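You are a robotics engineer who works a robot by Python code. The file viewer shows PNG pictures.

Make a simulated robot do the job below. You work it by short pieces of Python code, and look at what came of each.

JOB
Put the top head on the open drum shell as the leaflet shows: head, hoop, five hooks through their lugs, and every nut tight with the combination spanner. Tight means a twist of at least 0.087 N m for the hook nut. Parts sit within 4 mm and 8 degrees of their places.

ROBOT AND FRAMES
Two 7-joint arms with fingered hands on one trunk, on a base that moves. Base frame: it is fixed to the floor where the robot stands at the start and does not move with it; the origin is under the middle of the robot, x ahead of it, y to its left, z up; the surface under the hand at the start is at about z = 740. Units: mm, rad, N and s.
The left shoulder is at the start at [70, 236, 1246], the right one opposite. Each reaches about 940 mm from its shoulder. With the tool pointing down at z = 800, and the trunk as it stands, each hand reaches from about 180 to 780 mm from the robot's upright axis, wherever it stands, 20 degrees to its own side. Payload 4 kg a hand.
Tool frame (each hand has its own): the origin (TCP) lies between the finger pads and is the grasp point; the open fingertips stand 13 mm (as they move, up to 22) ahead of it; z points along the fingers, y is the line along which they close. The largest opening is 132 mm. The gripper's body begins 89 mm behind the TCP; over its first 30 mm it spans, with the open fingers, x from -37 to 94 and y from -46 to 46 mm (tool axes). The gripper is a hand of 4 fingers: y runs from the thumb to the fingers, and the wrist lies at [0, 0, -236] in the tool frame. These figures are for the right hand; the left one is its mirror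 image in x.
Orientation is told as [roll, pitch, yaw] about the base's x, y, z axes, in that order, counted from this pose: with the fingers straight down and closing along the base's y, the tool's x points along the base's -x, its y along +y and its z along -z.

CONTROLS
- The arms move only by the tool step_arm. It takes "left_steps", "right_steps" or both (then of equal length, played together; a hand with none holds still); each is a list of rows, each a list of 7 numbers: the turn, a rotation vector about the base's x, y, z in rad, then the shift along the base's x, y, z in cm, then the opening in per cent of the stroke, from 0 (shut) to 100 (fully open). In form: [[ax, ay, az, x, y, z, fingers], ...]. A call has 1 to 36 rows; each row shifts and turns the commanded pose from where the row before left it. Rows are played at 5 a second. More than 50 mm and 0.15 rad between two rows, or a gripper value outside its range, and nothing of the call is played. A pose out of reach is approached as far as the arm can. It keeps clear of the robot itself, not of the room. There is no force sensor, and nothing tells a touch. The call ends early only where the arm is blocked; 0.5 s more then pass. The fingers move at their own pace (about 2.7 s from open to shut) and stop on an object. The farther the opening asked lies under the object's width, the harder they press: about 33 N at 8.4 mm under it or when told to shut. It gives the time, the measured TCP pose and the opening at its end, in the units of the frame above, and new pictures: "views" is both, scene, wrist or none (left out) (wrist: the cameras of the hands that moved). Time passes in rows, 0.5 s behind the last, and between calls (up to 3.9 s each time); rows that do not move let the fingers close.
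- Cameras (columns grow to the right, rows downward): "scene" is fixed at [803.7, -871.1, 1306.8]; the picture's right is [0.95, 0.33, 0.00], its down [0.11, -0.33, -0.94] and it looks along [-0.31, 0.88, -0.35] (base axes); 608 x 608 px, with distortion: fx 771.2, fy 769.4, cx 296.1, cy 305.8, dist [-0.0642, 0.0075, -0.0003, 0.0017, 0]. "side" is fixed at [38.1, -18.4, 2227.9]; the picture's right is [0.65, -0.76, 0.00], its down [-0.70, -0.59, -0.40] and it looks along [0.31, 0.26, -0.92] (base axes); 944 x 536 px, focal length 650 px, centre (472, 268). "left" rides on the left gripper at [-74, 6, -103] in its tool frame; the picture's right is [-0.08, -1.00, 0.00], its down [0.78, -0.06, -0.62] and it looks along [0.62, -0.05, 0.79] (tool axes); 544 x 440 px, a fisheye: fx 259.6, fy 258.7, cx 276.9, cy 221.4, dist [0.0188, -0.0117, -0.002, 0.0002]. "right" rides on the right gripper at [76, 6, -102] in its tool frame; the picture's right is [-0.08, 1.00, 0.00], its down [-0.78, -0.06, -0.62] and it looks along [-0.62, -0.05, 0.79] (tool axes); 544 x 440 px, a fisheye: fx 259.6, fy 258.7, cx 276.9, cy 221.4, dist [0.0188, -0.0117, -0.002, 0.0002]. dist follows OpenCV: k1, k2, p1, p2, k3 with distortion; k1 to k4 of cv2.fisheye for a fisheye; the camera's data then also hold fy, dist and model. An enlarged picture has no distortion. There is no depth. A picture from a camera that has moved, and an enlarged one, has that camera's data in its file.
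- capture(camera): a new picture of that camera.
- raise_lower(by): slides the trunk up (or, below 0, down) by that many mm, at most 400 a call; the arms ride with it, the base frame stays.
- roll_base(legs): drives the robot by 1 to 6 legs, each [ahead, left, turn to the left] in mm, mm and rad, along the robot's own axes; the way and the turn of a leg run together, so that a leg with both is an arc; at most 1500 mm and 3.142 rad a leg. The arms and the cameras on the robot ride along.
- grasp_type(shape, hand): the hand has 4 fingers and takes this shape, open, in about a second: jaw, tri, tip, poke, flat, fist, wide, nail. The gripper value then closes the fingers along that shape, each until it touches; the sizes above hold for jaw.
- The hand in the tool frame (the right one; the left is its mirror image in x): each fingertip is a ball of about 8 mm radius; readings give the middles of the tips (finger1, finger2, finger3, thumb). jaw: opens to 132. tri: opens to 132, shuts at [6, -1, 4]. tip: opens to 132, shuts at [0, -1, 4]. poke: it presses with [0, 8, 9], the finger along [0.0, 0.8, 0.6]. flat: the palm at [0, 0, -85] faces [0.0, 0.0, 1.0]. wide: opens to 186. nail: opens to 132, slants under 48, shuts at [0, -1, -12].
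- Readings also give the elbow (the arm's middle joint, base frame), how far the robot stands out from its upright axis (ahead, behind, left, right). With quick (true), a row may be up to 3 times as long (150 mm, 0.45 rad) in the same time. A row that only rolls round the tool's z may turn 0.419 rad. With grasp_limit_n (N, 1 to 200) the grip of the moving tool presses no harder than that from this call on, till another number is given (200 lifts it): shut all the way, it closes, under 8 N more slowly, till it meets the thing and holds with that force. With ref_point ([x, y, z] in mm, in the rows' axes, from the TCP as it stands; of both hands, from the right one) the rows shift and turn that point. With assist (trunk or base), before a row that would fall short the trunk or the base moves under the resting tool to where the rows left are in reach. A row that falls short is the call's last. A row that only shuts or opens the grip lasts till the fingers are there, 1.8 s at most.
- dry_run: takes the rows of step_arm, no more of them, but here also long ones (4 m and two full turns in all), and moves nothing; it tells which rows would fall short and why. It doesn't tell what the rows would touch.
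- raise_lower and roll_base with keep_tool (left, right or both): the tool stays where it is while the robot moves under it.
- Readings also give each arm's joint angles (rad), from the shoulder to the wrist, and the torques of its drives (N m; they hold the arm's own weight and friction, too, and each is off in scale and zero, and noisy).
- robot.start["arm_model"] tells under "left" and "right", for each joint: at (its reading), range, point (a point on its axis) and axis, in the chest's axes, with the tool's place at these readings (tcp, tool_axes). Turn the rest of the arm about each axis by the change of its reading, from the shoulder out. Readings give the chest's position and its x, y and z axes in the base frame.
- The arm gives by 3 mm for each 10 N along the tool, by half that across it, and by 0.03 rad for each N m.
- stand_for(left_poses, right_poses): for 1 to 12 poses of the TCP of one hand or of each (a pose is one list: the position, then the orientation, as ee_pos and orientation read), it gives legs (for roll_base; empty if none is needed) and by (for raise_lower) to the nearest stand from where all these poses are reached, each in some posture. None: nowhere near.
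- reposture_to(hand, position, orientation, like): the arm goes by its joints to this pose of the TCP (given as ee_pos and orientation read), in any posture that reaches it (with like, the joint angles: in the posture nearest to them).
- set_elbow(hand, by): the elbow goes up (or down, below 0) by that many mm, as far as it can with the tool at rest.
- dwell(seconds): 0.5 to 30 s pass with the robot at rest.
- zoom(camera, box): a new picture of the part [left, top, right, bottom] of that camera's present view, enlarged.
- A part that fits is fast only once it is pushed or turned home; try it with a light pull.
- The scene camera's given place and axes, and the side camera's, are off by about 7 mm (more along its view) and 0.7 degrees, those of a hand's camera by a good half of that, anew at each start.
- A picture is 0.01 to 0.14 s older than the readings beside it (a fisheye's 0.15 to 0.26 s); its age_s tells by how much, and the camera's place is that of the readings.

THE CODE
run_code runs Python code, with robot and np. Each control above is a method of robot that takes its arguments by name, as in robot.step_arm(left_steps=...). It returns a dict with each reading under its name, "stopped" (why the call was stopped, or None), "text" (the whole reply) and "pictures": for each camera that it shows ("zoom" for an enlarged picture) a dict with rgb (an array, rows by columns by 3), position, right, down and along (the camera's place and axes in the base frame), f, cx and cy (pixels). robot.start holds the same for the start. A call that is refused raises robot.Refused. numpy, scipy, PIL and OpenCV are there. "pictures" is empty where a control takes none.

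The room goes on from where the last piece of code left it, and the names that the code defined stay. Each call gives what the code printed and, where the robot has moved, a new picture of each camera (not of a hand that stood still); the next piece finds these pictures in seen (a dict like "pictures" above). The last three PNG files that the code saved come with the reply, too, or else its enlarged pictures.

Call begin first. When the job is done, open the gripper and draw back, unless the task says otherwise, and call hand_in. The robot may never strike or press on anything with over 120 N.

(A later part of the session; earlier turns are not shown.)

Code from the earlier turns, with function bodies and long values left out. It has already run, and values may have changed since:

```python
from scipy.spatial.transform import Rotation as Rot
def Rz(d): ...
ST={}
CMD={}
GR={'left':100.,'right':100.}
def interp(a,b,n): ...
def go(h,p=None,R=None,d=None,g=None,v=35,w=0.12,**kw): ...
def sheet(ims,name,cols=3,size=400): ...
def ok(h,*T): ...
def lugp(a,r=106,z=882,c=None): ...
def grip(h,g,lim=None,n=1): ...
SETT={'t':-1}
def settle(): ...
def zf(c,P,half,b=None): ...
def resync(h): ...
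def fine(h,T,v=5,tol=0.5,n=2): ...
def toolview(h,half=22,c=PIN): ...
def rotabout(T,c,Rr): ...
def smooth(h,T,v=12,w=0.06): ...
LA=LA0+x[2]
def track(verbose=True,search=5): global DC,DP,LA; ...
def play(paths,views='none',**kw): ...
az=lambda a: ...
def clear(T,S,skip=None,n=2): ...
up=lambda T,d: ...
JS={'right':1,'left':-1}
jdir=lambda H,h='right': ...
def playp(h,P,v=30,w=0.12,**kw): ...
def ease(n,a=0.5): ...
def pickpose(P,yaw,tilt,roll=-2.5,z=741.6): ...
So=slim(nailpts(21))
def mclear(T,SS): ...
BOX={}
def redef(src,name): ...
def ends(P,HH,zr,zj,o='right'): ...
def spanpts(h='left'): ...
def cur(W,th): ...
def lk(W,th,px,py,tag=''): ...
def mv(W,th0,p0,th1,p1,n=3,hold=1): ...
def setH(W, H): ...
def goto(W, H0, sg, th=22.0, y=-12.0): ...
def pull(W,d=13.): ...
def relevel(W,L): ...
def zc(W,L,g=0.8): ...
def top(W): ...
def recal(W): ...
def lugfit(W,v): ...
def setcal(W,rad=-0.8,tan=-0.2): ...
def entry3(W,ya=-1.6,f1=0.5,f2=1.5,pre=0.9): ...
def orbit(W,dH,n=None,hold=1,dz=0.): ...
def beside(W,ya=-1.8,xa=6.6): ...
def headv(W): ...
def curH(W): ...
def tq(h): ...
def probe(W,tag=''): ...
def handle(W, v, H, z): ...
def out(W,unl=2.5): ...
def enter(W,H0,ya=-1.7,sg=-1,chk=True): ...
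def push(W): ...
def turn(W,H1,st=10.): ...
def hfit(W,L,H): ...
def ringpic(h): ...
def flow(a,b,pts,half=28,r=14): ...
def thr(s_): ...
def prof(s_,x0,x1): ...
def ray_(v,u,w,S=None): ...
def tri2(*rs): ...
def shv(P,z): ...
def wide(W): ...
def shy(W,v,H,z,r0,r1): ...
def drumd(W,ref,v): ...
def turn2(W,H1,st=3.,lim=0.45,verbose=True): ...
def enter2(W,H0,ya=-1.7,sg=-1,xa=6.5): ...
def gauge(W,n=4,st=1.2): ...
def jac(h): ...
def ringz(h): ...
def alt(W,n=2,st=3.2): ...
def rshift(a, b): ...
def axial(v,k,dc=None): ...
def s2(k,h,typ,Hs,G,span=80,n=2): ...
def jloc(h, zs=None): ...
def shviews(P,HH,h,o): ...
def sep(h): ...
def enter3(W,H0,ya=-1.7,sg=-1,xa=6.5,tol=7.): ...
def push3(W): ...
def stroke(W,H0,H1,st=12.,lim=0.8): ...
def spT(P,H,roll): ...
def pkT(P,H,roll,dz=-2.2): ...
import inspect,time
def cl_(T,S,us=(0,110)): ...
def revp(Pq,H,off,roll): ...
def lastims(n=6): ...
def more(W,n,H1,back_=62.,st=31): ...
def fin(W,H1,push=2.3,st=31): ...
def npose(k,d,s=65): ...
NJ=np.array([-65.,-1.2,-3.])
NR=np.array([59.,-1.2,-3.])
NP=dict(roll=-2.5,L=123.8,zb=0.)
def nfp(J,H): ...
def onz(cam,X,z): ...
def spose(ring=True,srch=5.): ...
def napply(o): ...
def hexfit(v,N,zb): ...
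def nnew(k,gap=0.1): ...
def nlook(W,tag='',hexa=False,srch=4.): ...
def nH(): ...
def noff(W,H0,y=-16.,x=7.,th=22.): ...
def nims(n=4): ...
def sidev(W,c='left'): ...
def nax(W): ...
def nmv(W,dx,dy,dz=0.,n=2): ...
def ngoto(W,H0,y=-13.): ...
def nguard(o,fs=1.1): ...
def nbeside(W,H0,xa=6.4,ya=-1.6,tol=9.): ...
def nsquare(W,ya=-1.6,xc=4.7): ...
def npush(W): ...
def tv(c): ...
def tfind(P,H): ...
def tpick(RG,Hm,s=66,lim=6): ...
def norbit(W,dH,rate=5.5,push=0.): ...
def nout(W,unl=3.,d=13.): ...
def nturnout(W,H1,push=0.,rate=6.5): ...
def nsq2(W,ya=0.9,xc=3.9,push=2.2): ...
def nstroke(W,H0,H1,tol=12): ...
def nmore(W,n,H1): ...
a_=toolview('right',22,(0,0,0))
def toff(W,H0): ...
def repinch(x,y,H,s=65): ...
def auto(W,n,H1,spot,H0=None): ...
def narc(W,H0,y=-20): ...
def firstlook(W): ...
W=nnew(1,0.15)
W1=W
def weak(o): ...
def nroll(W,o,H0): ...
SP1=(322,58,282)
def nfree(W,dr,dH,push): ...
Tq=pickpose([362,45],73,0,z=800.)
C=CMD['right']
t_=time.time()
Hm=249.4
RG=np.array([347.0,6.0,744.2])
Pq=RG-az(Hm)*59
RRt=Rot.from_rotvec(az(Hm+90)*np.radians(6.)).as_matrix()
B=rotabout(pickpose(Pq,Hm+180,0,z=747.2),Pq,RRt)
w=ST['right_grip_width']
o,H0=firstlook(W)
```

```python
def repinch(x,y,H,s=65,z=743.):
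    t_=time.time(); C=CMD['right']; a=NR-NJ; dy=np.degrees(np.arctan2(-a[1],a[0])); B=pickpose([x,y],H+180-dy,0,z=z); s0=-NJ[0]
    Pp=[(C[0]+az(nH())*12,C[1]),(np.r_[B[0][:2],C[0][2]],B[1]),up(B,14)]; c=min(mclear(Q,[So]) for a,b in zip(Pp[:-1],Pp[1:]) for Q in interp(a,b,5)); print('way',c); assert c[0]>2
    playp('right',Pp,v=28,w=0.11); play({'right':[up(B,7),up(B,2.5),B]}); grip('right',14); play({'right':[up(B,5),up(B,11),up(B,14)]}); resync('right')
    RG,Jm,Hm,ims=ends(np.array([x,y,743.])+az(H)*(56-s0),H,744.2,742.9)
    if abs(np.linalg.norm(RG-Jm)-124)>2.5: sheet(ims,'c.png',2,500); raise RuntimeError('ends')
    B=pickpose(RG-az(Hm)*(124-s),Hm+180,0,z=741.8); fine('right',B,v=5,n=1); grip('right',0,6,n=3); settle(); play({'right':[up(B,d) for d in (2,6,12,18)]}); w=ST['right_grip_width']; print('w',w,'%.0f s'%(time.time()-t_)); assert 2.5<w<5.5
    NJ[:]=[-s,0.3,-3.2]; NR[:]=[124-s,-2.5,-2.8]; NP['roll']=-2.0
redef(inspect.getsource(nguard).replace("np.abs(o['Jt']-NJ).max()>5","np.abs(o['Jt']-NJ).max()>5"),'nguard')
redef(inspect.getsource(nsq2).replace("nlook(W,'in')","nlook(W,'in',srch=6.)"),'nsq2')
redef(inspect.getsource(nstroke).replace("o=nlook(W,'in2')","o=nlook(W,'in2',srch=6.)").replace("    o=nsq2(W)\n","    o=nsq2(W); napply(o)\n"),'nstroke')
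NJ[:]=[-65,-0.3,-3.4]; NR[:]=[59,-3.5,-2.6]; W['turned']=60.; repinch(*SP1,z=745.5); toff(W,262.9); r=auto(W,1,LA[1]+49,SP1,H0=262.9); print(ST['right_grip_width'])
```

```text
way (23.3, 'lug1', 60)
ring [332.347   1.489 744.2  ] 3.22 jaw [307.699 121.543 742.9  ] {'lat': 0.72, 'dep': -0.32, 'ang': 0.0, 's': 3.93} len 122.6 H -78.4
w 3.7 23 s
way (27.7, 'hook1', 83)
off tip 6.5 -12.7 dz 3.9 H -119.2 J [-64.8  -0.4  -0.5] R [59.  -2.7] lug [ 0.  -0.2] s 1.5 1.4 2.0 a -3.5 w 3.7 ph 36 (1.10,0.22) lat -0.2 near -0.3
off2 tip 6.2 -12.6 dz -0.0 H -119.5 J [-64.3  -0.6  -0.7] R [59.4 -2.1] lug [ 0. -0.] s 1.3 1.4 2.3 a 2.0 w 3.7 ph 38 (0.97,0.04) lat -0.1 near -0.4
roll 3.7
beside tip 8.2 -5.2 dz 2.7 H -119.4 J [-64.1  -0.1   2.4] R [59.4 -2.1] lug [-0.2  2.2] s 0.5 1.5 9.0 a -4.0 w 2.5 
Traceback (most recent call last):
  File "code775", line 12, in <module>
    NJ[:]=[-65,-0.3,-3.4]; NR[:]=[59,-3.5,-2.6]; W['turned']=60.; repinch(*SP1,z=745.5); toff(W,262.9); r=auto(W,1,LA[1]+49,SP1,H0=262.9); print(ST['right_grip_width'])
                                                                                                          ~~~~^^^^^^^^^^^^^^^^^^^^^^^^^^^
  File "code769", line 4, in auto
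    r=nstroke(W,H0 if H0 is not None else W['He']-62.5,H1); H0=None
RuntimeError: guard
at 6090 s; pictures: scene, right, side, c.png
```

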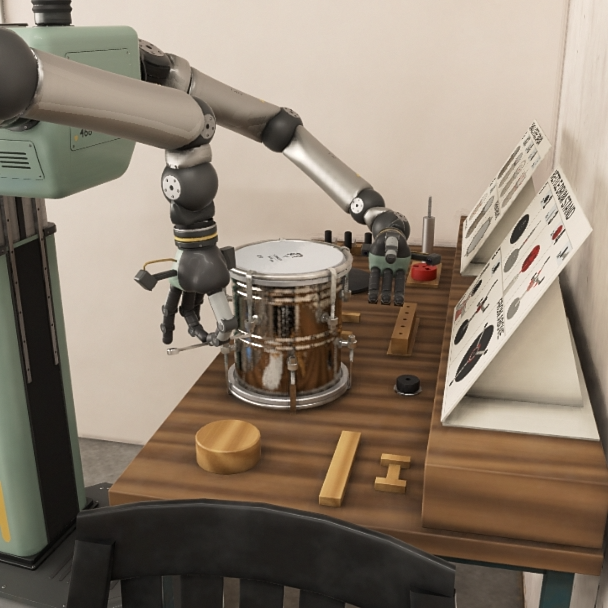

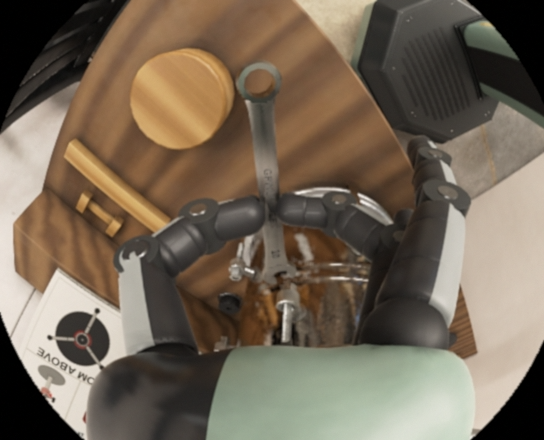

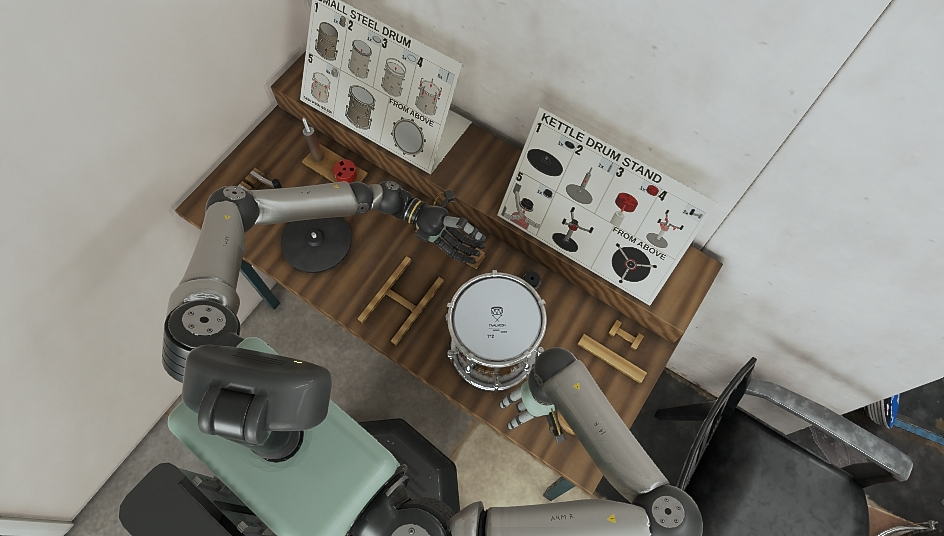

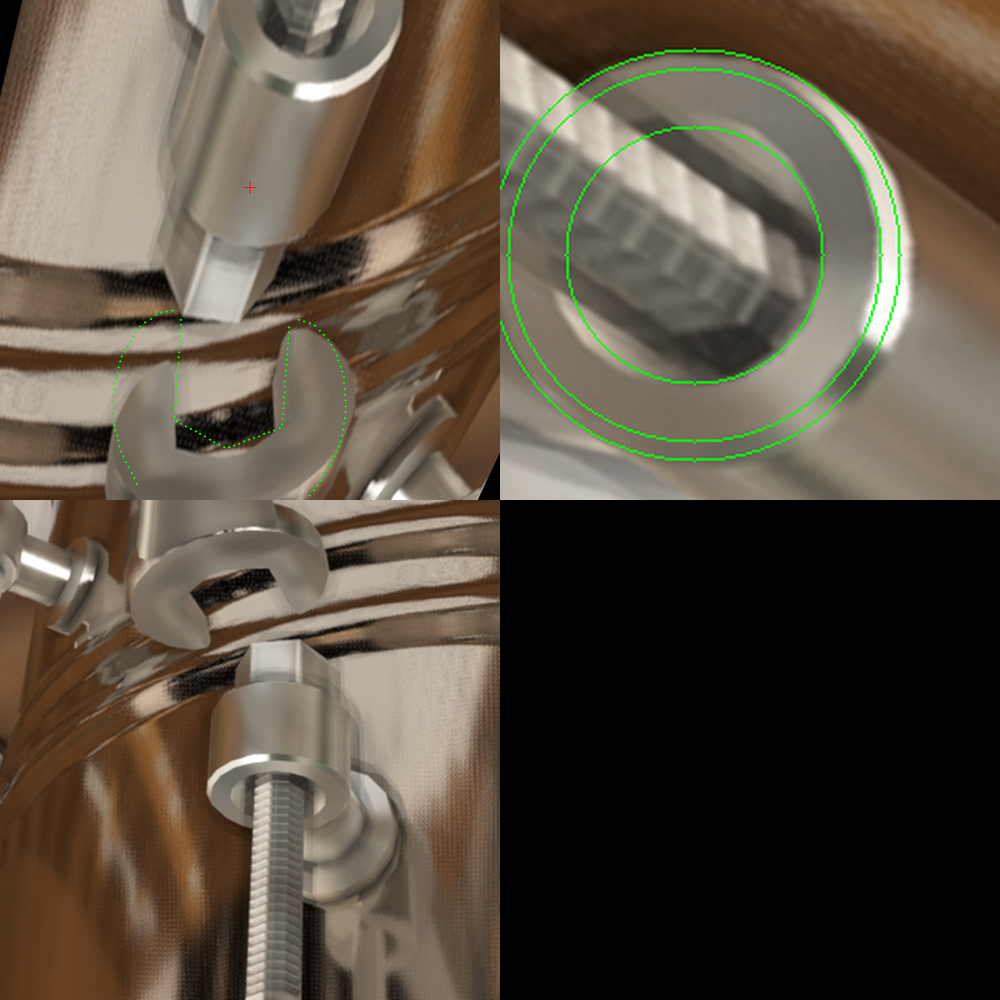

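```python
redef(inspect.getsource(repinch).replace("z=741.8); fine('right',B,v=5,n=1); grip('right',0,6,n=3); settle(); play({'right':[up(B,d) for d in (2,6,12,18)]})","z=741.6-0.7*np.clip(123.6-np.linalg.norm(RG-Jm),-1,1.5)); fine('right',B,v=4,n=1); grip('right',0,5,n=3); settle(); print(np.array(ST['right_fingertips'])[[1,3]].tolist()); go('right',d=[0,0,14],v=6)"),'repinch')
nmv(W,1,-10,0,3); NJ[:]=[-64,-0.3,1]; NR[:]=[59.5,-2,-6]; repinch(*SP1,z=746.); toff(W,262.9); r=auto(W,1,LA[1]+49,SP1,H0=262.9); print(ST['right_grip_width'],np.array(ST['right_fingertips'])[[1,3]].tolist())
```

```text
way (23.2, 'lug1', 60)
ring [333.835   0.671 744.2  ] 3.22 jaw [309.91  121.389 742.9  ] {'lat': -1.44, 'dep': -0.16, 'ang': 0.0, 's': 3.92} len 123.1 H -78.8
[[0.3, 9.1, -11.6], [-0.3, -14.0, -12.0]]
w 4.5 20 s
way (27.5, 'hook1', 83)
off tip 6.0 -11.3 dz 0.1 H -119.1 J [-65.1   0.3  -2.7] R [58.7 -3.1] lug [-0.1  0.2] s 1.8 1.4 2.1 a 0.0 w 4.7 ph 38 (1.06,0.19) lat -0.4 near -0.2
beside tip 6.7 -4.7 dz 0.2 H -119.2 J [-65.1   0.   -3.1] R [58.7 -3.1] lug [1.4 2.2] s 1.6 1.5 9.0 a 0.0 w 4.7 
beside tip 6.5 -0.4 dz -0.5 H -119.1 J [-65.1   0.3  -3.7] R [58.7 -3.1] lug [0.6 1.3] s 1.8 1.4 9.0 a 0.5 w 4.7 
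in tip 5.4 2.7 dz 1.8 H -96.0 J [-64.6   1.8  -2. ] R [59.1 -4.1] lug [-0.4  2.1] s 1.6 1.6 2.2 a 2.0 w 4.1 
== stroke 1 turned 101 15+14 s
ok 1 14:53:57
4.4 [[-0.8, 9.1, -9.9], [0.2, -12.7, -13.3]]
at 6118 s; pictures: scene, right, side, a.png
```

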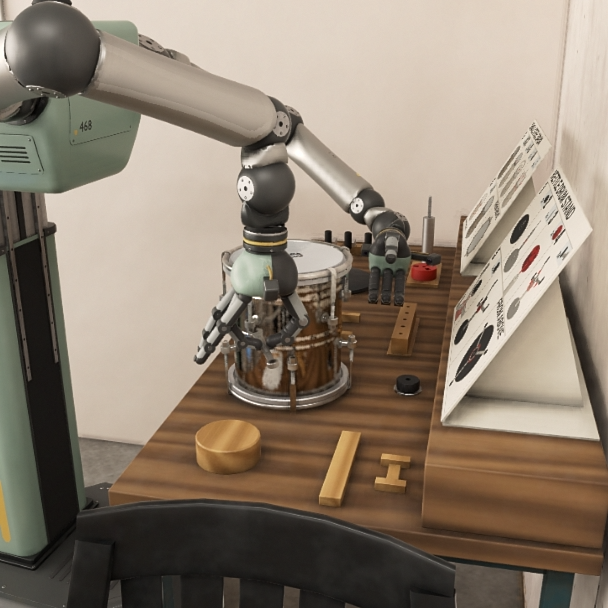

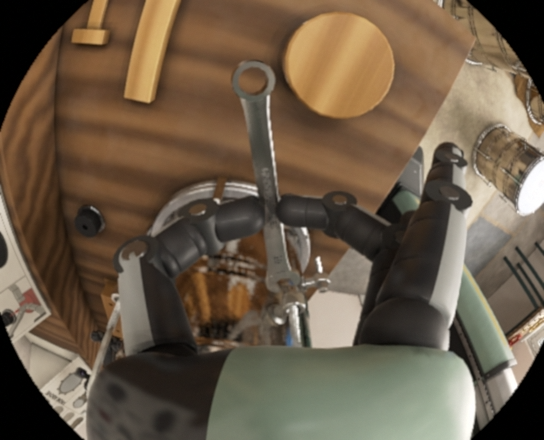

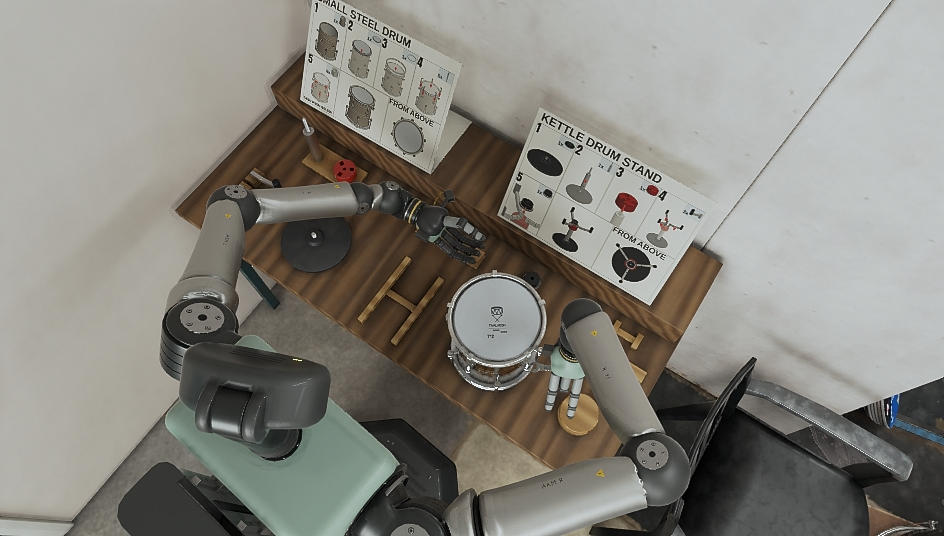

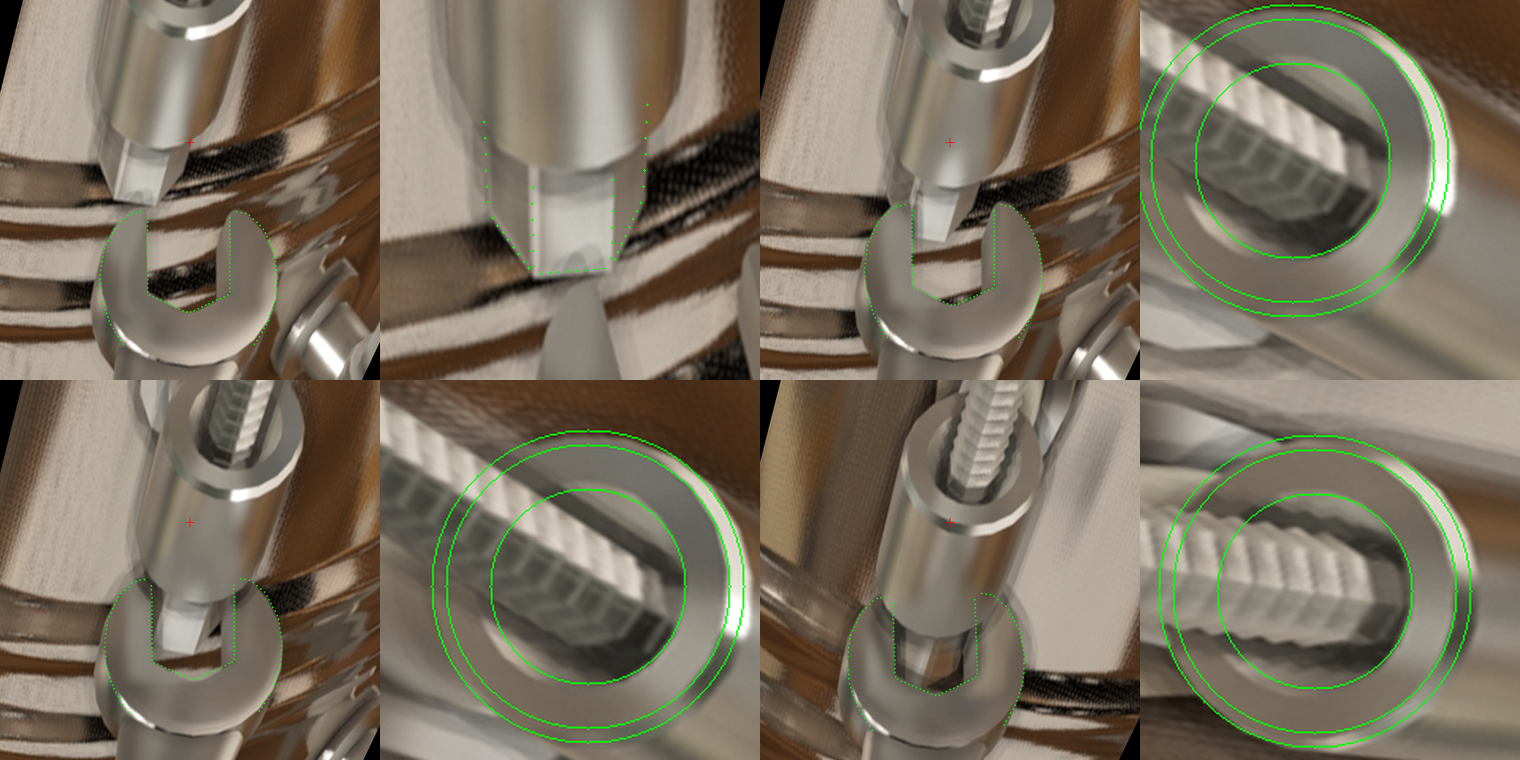

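```python
r=auto(W,3,LA[1]+49,SP1); print(ST['right_grip_width'],W['turned'])
```

```text
off tip 9.6 -12.0 dz 0.6 H -138.5 J [-64.6   1.7  -2.1] R [59.2 -2.8] lug [0.5 0.5] s 1.5 1.4 2.7 a -0.5 w 3.3 ph 22 (1.18,0.11) lat -0.3 near 0.4
beside tip 4.7 -3.7 dz -0.6 H -139.2 J [-64.6   0.2  -2. ] R [59.2 -2.8] lug [0.6 1.4] s 1.6 1.6 9.0 a -3.5 w 3.9 
beside tip 6.3 -3.6 dz -0.1 H -139.1 J [-64.6   0.5  -2.1] R [59.2 -2.8] lug [-0.   1.2] s 1.7 1.5 9.0 a -2.0 w 3.3 
beside tip 6.8 -1.2 dz -0.7 H -139.1 J [-64.6   0.4  -2.1] R [59.2 -2.8] lug [-0.3  0.5] s 1.7 1.5 9.0 a -0.5 w 3.3 
beside tip 5.7 0.5 dz 2.4 H -139.0 J [-64.5   0.7   0.1] R [59.2 -2.8] lug [0.5 1.1] s 1.1 1.6 9.0 a -0.5 w 2.6 
Traceback (most recent call last):
  File "code777", line 1, in <module>
    r=auto(W,3,LA[1]+49,SP1); print(ST['right_grip_width'],W['turned'])
  File "code769", line 4, in auto
    r=nstroke(W,H0 if H0 is not None else W['He']-62.5,H1); H0=None
RuntimeError: guard
at 6128 s; pictures: scene, right, side, c.png
```

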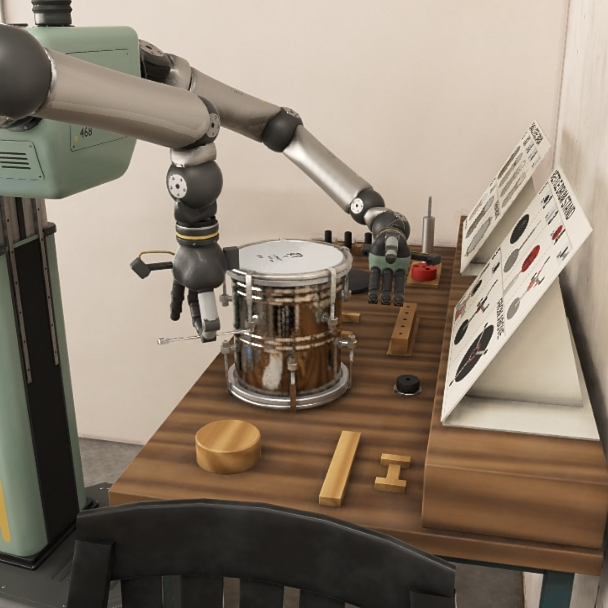

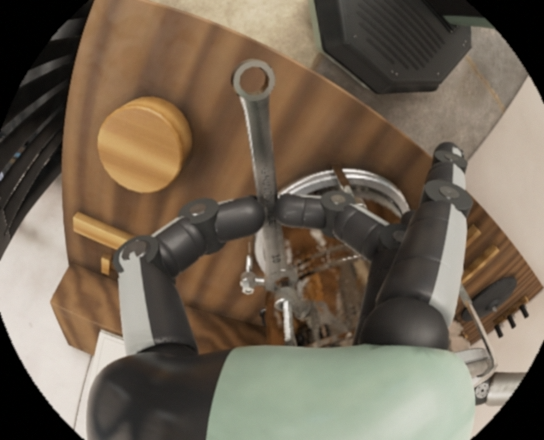

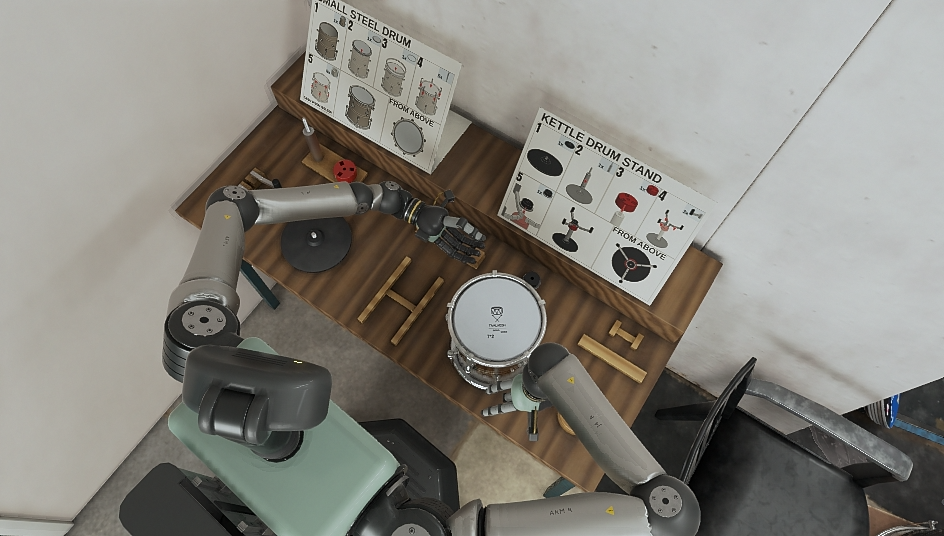

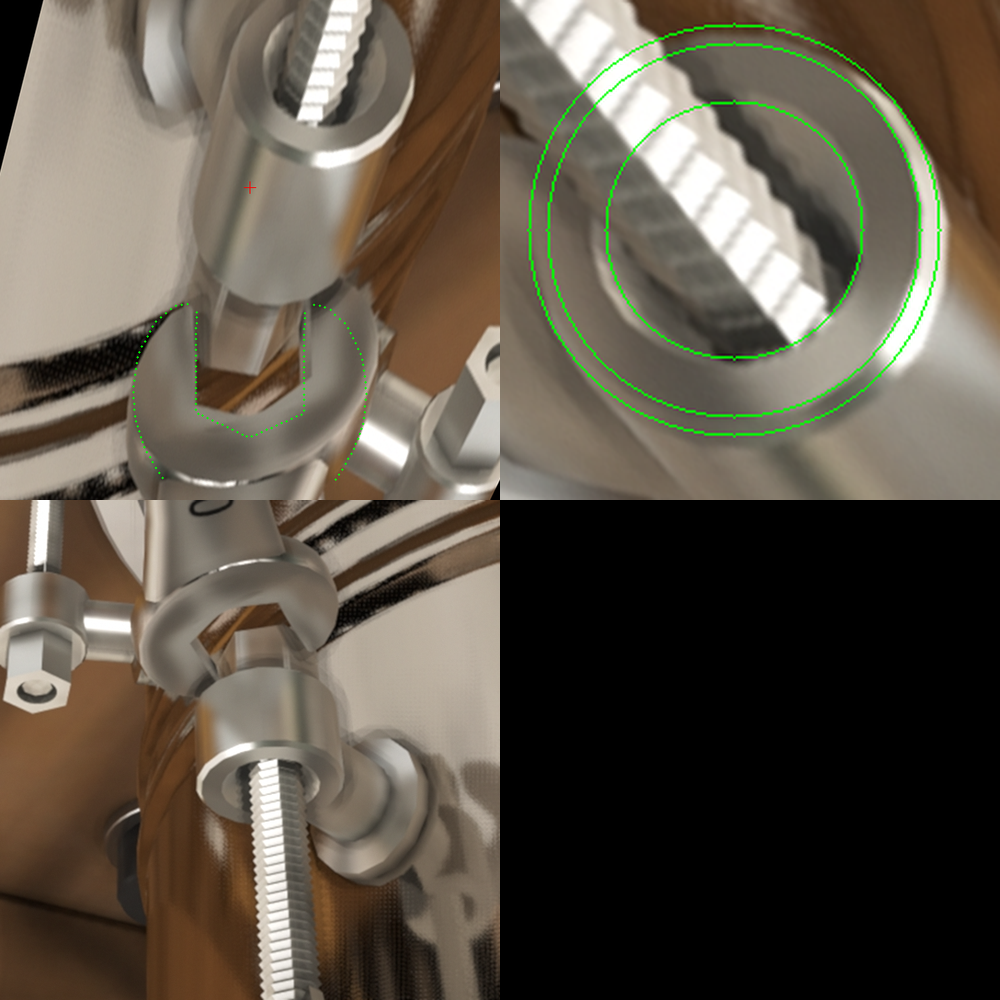

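```python
redef(inspect.getsource(nbeside).replace("ya-1.0<ty<ya+0.8","ya-1.7<ty<ya+0.9").replace("tx>5.3 and abs(o['dz'])<1.0","tx>5.2 and abs(o['dz'])<1.3").replace("0.95*(yt-ty)","1.0*(yt-ty)"),'nbeside') if 'nbeside' in globals() and 0 else None
def nbeside(W,H0,xa=6.4,ya=0.2,tol=12.):
    ngoto(W,H0,y=-11.5); o=nlook(W,'off',True,srch=6.); nguard(o); x=o['hx']; d=(x['caz']+14.6*JS['right']-H0+30)%60-30
    if x['s']>0.75 and x['mg']>0.06:
        if abs(d)>tol: print('phase differs',d); W['dH']=d; return 'phase'
        W['H0']+=d*0.8; W['cal']=W['cal']+0.3*(x['lat']*x['ex']+x['near']*x['u'])
    napply(o); a=o['f']['ang']-0.9
    if ST['right_grip_width']<2.9 or abs(a)>5.5: return 'weak'
    ex,ey=nax(W); tp=np.array([(o['tw']-o['N'])@ex,(o['tw']-o['N'])@ey]); T=CMD['right']; dr=-1.2*a if abs(a)>2.4 else 0.; NP['roll']+=dr; d=ex*(xa+0.7-tp[0])+ey*(-3.6-tp[1])+[0,0,o['dz']]; Jc=T[0]+T[1]@NJ; dH=(W['H0']-22-o['H']+180)%360-180
    play({'right':[rotabout((T[0]+d*s,T[1]),Jc+d*s,Rz(dH*s)@Rot.from_rotvec(T[1][:,0]*np.radians(dr*s)).as_matrix()) for s in ease(4,0.4)]})
    for i in range(4):
        o=nlook(W,'beside',ring=False); tx,ty=o['tip']
        if o['f']['s']<1.15 or o['Jt'][2]-NJ[2]>1.6 or ST['right_grip_width']<2.7 or abs(o['f']['ang']-0.9)>5.5: nmv(W,1,-12,0,3); return 'weak'
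        if tx>5.2 and abs(o['dz'])<1.3 and ya-1.6<ty<ya+0.9: return 'ok'
        yt=ya if (tx>5.3 and abs(o['dz'])<1.8) or ty>ya else min(ty,-3.6); nmv(W,0.8*(xa-tx),1.0*(yt-ty),0.6*o['dz'])
    nmv(W,1,-12,0,3); return 'weak'
def auto(W,n,H1,spot,H0=None,tmax=170,fresh=False):
    t0=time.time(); done=0; r=None; H0=W['He']-62.5 if H0 is None else H0
    while done<n and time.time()-t0<tmax:
        w=ST['right_grip_width']
        if w<0.8: r='dropped'; break
        if not fresh and (w<3.4 or r in('weak','wedged','guard')): repinch(*spot,z=745.5); toff(W,H0)
        fresh=False
        try: r=nstroke(W,H0,H1)
        except RuntimeError as e:
            if str(e)!='guard': raise
            r='guard'
        if r=='ok': done+=1; H0=W['He']-62.5
        elif r=='phase': H0=(H0+W['dH']-LA[W['k']]+25)%60-25+LA[W['k']]
        else:
            H0=W['H0']
            if r in('wedged','guard') and ST['right_grip_width']>0.8: j=jdir(nH(),'right'); C=CMD['right']; play({'right':[(C[0]-j*d,C[1]) for d in (1.5,4,9,14)]})
        print('->',r,'w',ST['right_grip_width'],'%.0f s'%(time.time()-t0))
    W['Hn']=H0; print(r,done,'turned %.0f'%W['turned'],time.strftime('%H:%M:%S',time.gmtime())); nims(); return r
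nmv(W,1,-12,0,3); r=auto(W,2,LA[1]+49,SP1,H0=W['H0'])
```

```text
way (23.3, 'lug1', 60)
ring [333.56    2.093 744.2  ] 3.43 jaw [309.042 123.075 742.9  ] {'lat': -1.28, 'dep': -1.52, 'ang': 0.0, 's': 3.72} len 123.4 H -78.5
[[0.7, 9.4, -10.4], [-0.7, -13.2, -12.4]]
w 3.8 17 s
way (28.0, 'lug1', 60)
off tip 6.0 -11.0 dz 2.8 H -134.8 J [-64.5  -0.2  -1.1] R [59.2 -2.6] lug [-0.6  0.2] s 1.6 1.5 2.2 a -2.0 w 3.8 ph 15 (1.21,0.28) lat 0.0 near -0.2
beside tip 6.0 -5.1 dz -0.1 H -140.5 J [-64.5  -0.1  -1.1] R [59.2 -2.6] lug [-0.2  1.4] s 1.5 1.6 9.0 a 2.0 w 3.8 
beside tip 6.3 0.3 dz 0.2 H -140.9 J [-64.5  -0.9  -0.8] R [59.2 -2.6] lug [-1.3  1.4] s 1.4 1.4 9.0 a 2.0 w 3.8 
in tip 5.5 2.3 dz 1.5 H -118.1 J [-64.6  -0.3  -0.5] R [59.1 -2.2] lug [0.3 1.2] s 1.7 1.5 2.7 a 1.0 w 3.8 
== stroke 1 turned 163 14+14 s
-> ok w 3.4 47 s
off tip 8.0 -11.3 dz 3.0 H -138.0 J [-64.4  -0.3   1. ] R [59.2 -2.1] lug [2.2 0.5] s 1.7 1.4 2.5 a -1.0 w 3.5 ph 16 (1.17,0.37) lat 0.1 near -0.6
beside tip 8.1 -3.7 dz 0.4 H -139.2 J [-64.4   0.1   1.1] R [59.2 -2.1] lug [0.9 0. ] s 1.9 1.4 9.0 a -0.5 w 3.5 
beside tip 5.6 0.3 dz 0.8 H -139.4 J [-64.4  -0.4   1.6] R [59.2 -2.1] lug [ 0.5 -0.3] s 1.8 1.4 9.0 a 0.0 w 3.2 
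in tip 5.3 2.2 dz 2.2 H -117.7 J [-64.1   0.1   3.1] R [59.3 -2.2] lug [3.4 2.4] s 1.4 1.5 2.8 a -1.5 w 3.2 
== stroke 1 turned 226 16+13 s
-> ok w 0.0 76 s
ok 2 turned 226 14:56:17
at 6172 s; pictures: scene, right, side, a.png
```

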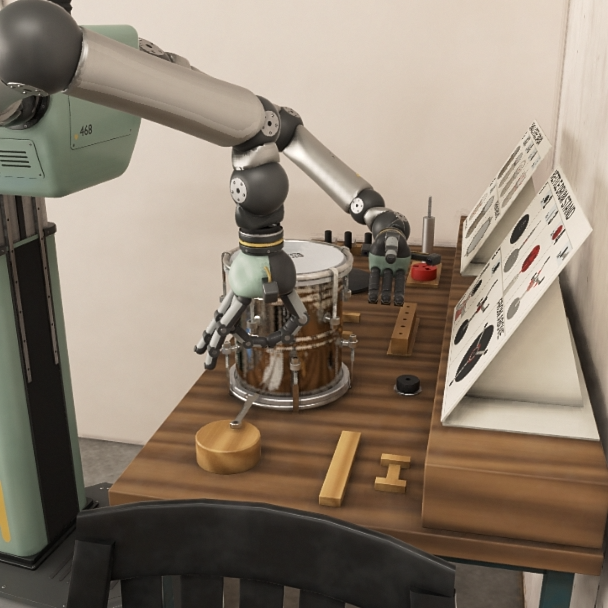

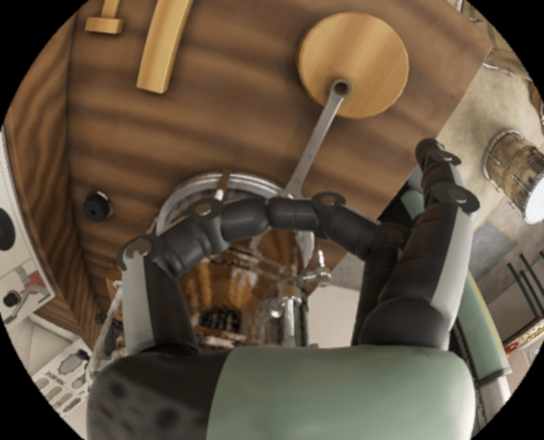

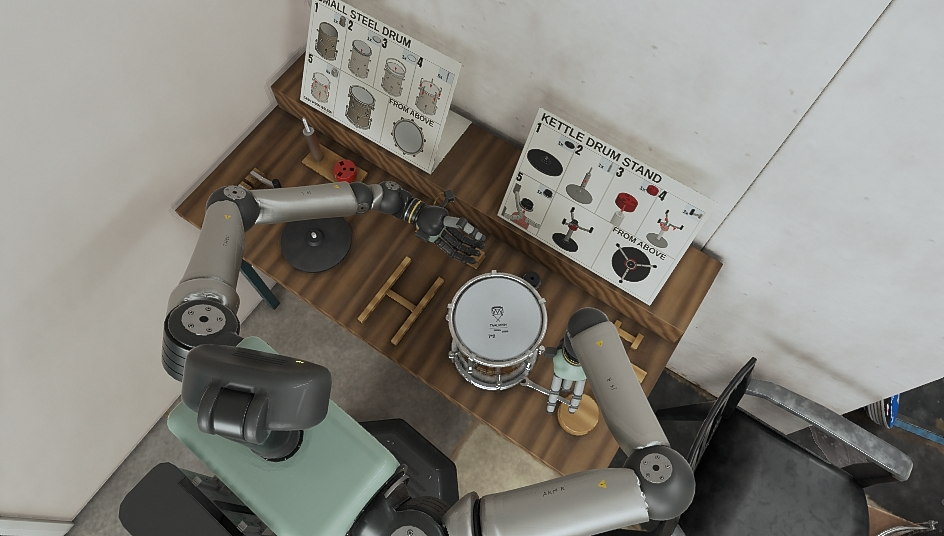

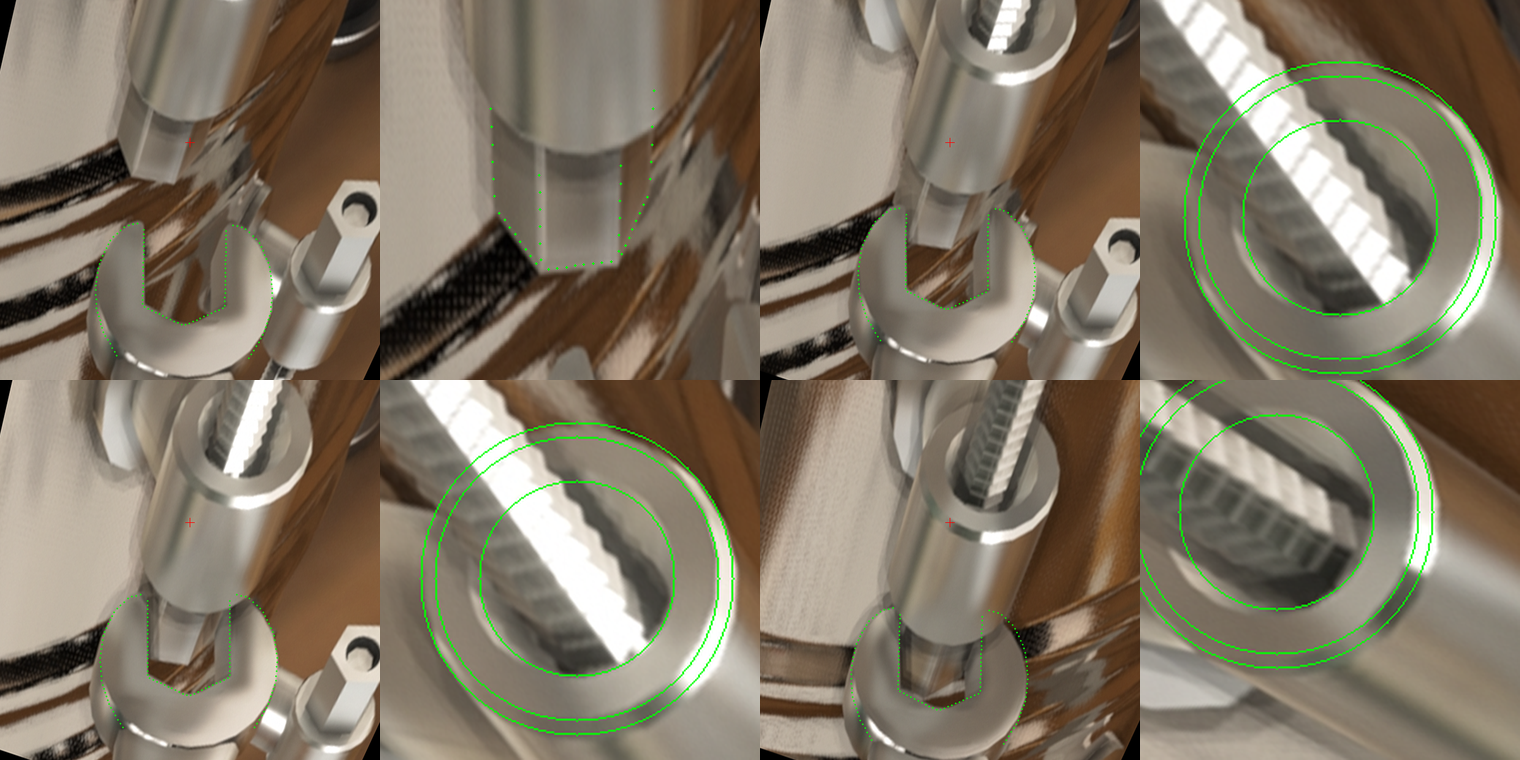

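```python
t_=time.time(); GR['right']=14.; Tq=pickpose([400,45],97,0,z=835.); C=CMD['right']; print(mclear(Tq,[So])); playp('right',[(C[0]+az(290)*10,C[1]),Tq],v=28,w=0.13); resync('right'); track(search=8)
vA=zf('right',np.array([400,55,765.]),85); vB=zf('scene',np.array([400,55,765.]),70); sheet([vA,vB],'a.png',2,700); print(time.time()-t_)
```

```text
(7.3, 'hook1', 85)
drum [409.818 221.371   0.054] change [ 1.232 -0.001  1.821] res 0.07 [0.92, 0.83, 0.95]
8.98114800453186
at 6174 s; pictures: scene, right, side, a.png
```

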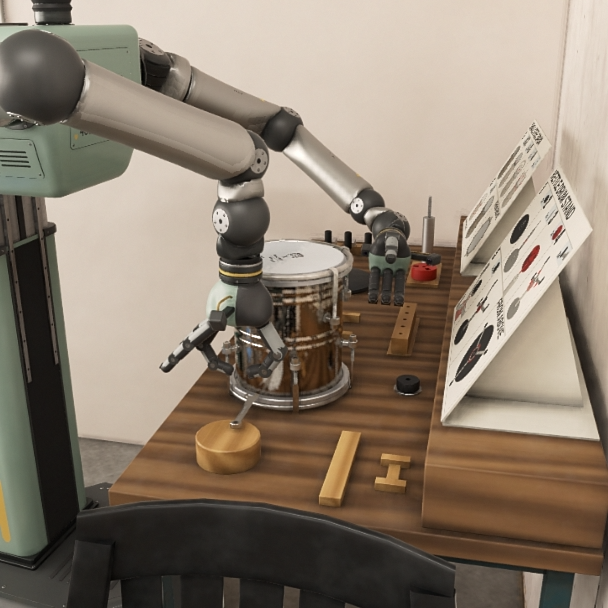

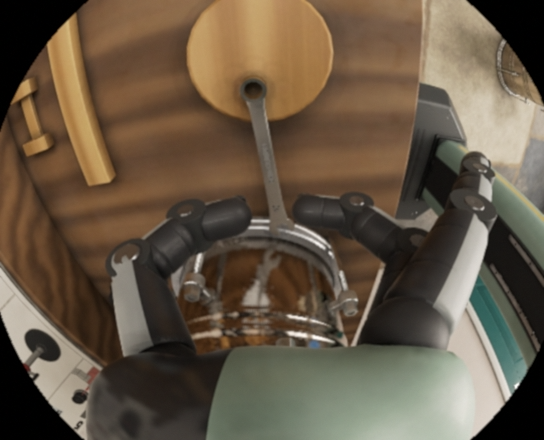

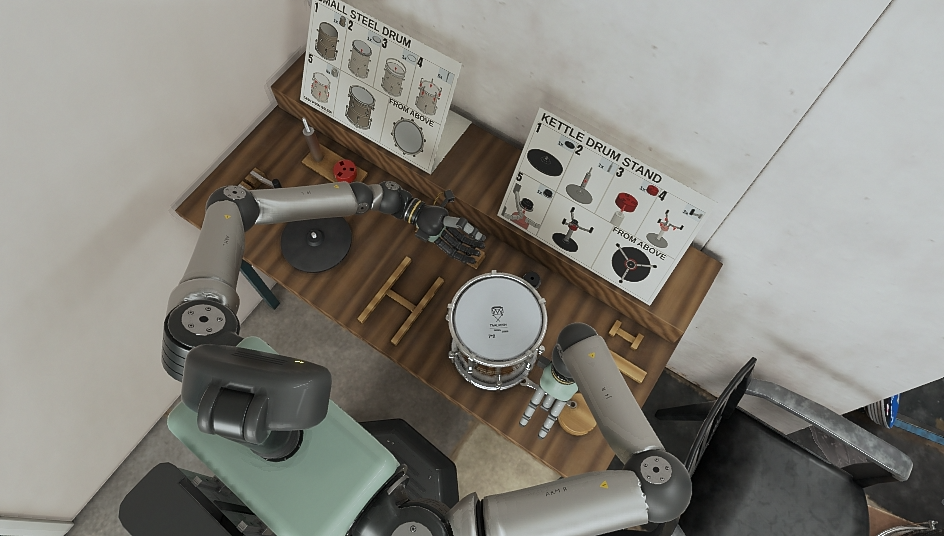

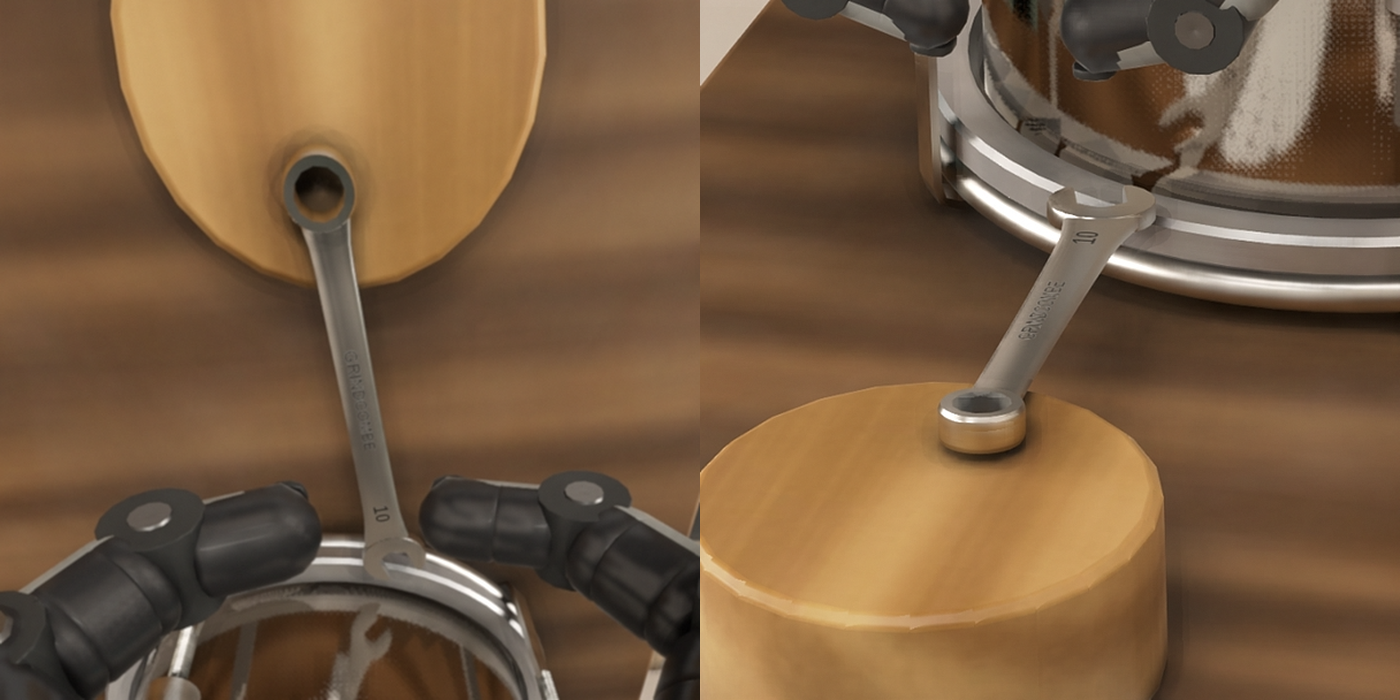

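```python
t_=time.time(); W1['turned']=200.; Rt_,e1=tri2(ray_(vA,320,190,700),ray_(vB,281,403,700)); Mt_,e2=tri2(ray_(vA,360,400,700),ray_(vB,341,310,700)); Jt_,e3=tri2(ray_(vA,398,562,700),ray_(vB,403,203,700)); print(Rt_,e1,Mt_,e2,Jt_,e3)
Rc=Rt_-[0,0,3.85]; Jc=Jt_-[0,0,2.15]; a=(Rc-Jc)/np.linalg.norm(Rc-Jc); Hm=float(np.degrees(np.arctan2(a[1],a[0]))%360); pit=np.degrees(np.arcsin(a[2])); 
p_,d_=ray_(vA,360,400,700); Pq=Rc-a*58; M_=p_+d_*((Mt_[2]-p_[2])/d_[2]); lat=(M_-Pq)@az(Hm+90); Pq=Pq+az(Hm+90)*lat; print(Hm,pit,Pq,lat,np.linalg.norm(Rc-Jc))
for tl in (pit,pit*0.6,pit*0.3,0,-3):
    B=rotabout(pickpose(Pq,Hm+180,0,z=Pq[2]-1.0),Pq,Rot.from_rotvec(az(Hm+90)*np.radians(-tl)).as_matrix()); c=min(clear(up(B,u),So,n=1)[0] for u in (0,25,50)); print(tl,c)
    if c[0]>1.5: break
else: raise RuntimeError('no room')
smooth('right',up(B,9),v=18); fine('right',B,v=4,n=1); a_=toolview('right',22,(0,0,0)); grip('right',0,5,n=3); settle(); w=ST['right_grip_width']; print(w); assert 2<w<9
play({'right':[(B[0]+az(Hm)*d+[0,0,z],B[1]) for d,z in ((0,2),(1,6),(4,14),(8,24))]}); print(ST['right_grip_width']); sheet([a_,zf('scene',Pq,70)],'a.png',2,500); print(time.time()-t_,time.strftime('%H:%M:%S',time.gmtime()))
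```

```text
[410.767  -3.242 785.291] [0.4, 0.4] [400.577  49.6   776.517] [0.2, 0.2] [385.002 118.665 764.091] [0.4, 0.4]
281.93410039397054 8.894826916859284 [399.643  52.975 772.473] 0.7407895335172281 126.11684369383427
8.894826916859284 (-14.1, 'lug1', 86)
5.33689615011557 (-12.0, 'hook1', 86)
2.668448075057785 (-10.0, 'lug1', 83)
0 (-5.5, 'lug1', 83)
-3 (0.1, 'lug1', 83)
Traceback (most recent call last):
  File "code780", line 7, in <module>
    else: raise RuntimeError('no room')
          ^^^^^^^^^^^^^^^^^^^^^^^^^^^^^
RuntimeError: no room
at 6174 s; pictures: none, as the robot has not moved
```

```python
t_=time.time(); Pq=Pq+a*12
for tl in (3,1.5,0,-2,-4):
    B=rotabout(pickpose(Pq,Hm+180,0,z=Pq[2]-1.0),Pq,Rot.from_rotvec(az(Hm+90)*np.radians(-tl)).as_matrix()); c=min(clear(up(B,u),So,n=1)[0] for u in (0,25,50)); print(tl,c)
    if c[0]>2.5: break
else: raise RuntimeError('no room')
smooth('right',(np.r_[B[0][:2],CMD['right'][0][2]-10],B[1]),v=14); smooth('right',up(B,9),v=18); fine('right',B,v=4,n=1); a_=toolview('right',22,(0,0,0)); grip('right',0,5,n=3); settle(); w=ST['right_grip_width']; print(w); assert 2<w<9
play({'right':[(B[0]+az(Hm)*d+[0,0,z],B[1]) for d,z in ((0,2),(1,6),(4,14),(9,24))]}); print(ST['right_grip_width']); sheet([a_,zf('scene',Pq,70)],'a.png',2,500); print(time.time()-t_)
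```

```text
3 (0.6, 'lug1', 83)
1.5 (3.4, 'lug1', 83)
4.7
4.1
16.570945739746094
at 6183 s; pictures: scene, right, side, a.png
```

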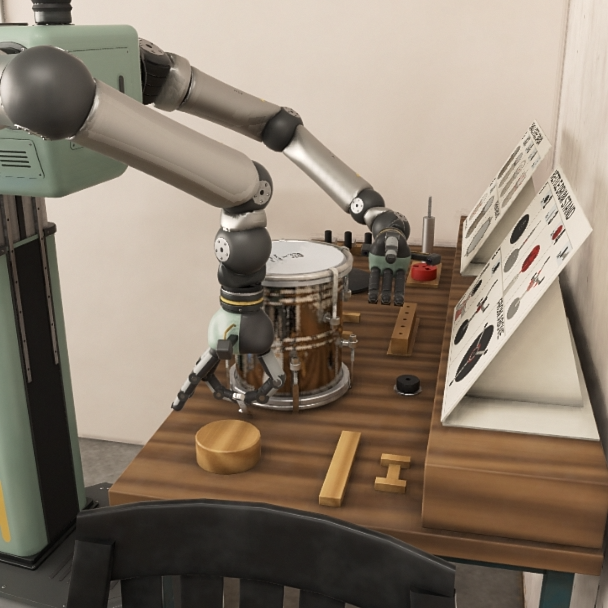

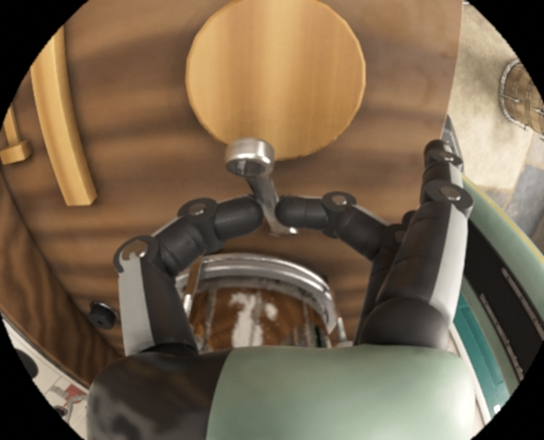

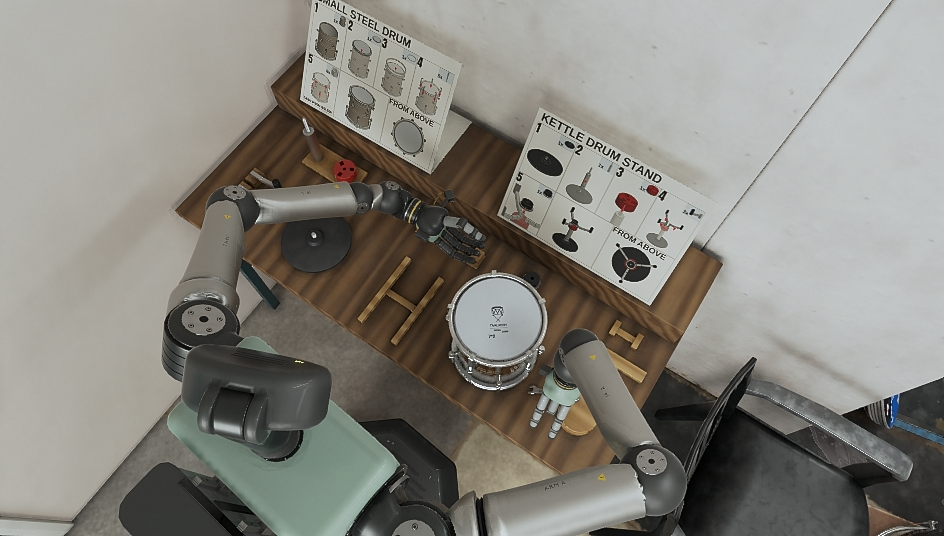

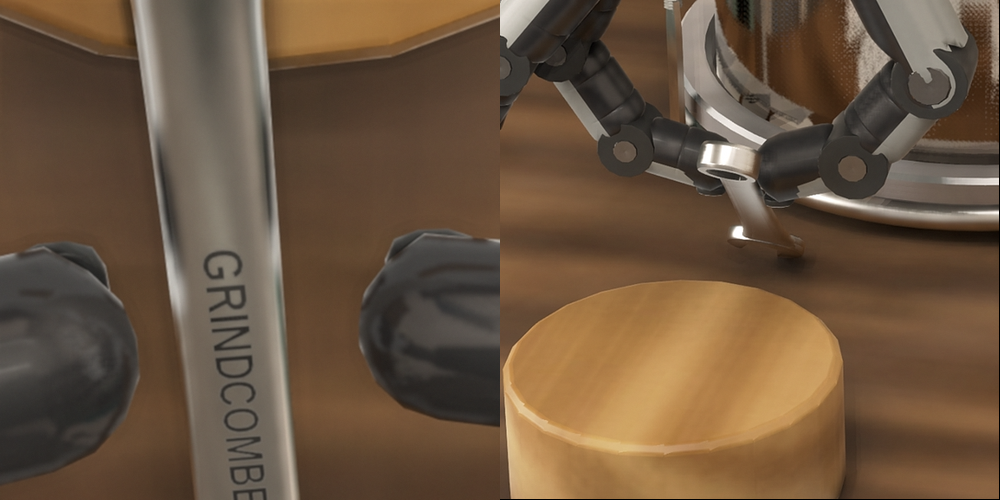

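```python
t_=time.time(); C=CMD['right']; E=pickpose([324,40],102,0,z=744.); playp('right',[(np.array([322,48,C[0][2]-2]),E[1]),up(E,20),E],v=14,w=0.06); print(ST['right_grip_width']); grip('right',15); Q=pickpose([321,54],102,0); play({'right':[up(E,6),up(Q,20),up(Q,32)]}); resync('right')
def pickat(x,y,H,s=65):
    RG,Jm,Hm,ims=ends(np.array([x,y,743.]),H,744.2,742.9); L=np.linalg.norm(RG-Jm)
    if abs(L-124)>2.5: tv(np.array([x,y])); raise RuntimeError('ends')
    B=pickpose(RG-az(Hm)*(124-s),Hm+180,0,z=741.5-0.7*np.clip(123.6-L,-1,1.5)); assert cl_(B,So,(0,))[0]>0; smooth('right',up(B,8),v=14); fine('right',B,v=4,n=1); grip('right',0,5,n=3); settle(); go('right',d=[0,0,14],v=6); w=ST['right_grip_width']; print('w',w); assert 2.5<w<5.5
    NJ[:]=[-s,0.3,-2.5]; NR[:]=[124-s,-2.5,-3.4]; NP['roll']=-2.0; BOX.clear()
pickat(319.5,61,282); W=nnew(0,0.15); W['cal']=-1.5*az(LA[0]); W0=W; print(time.time()-t_)
Nn=lugp(LA[0],105.5,875.6); print(ok('right',up(CMD['right'],120),noff(W,LA[0]+20),noff(W,LA[0]-22),nfp(Nn,LA[0]+49)), ST['right_joint angles'])
```

```text
4.4
ring [333.078  -4.874 744.2  ] 3.57 jaw [306.212 114.952 742.9  ] {'lat': 1.84, 'dep': 0.0, 'ang': 0.0, 's': 3.78} len 122.8 H -77.4
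w 2.8
18.48601770401001
True [1.567, 0.791, -2.136, 2.039, -1.072, -0.216, -0.59]
at 6196 s; pictures: scene, right, side, 13088_zoom.png, 13090_zoom.png
```

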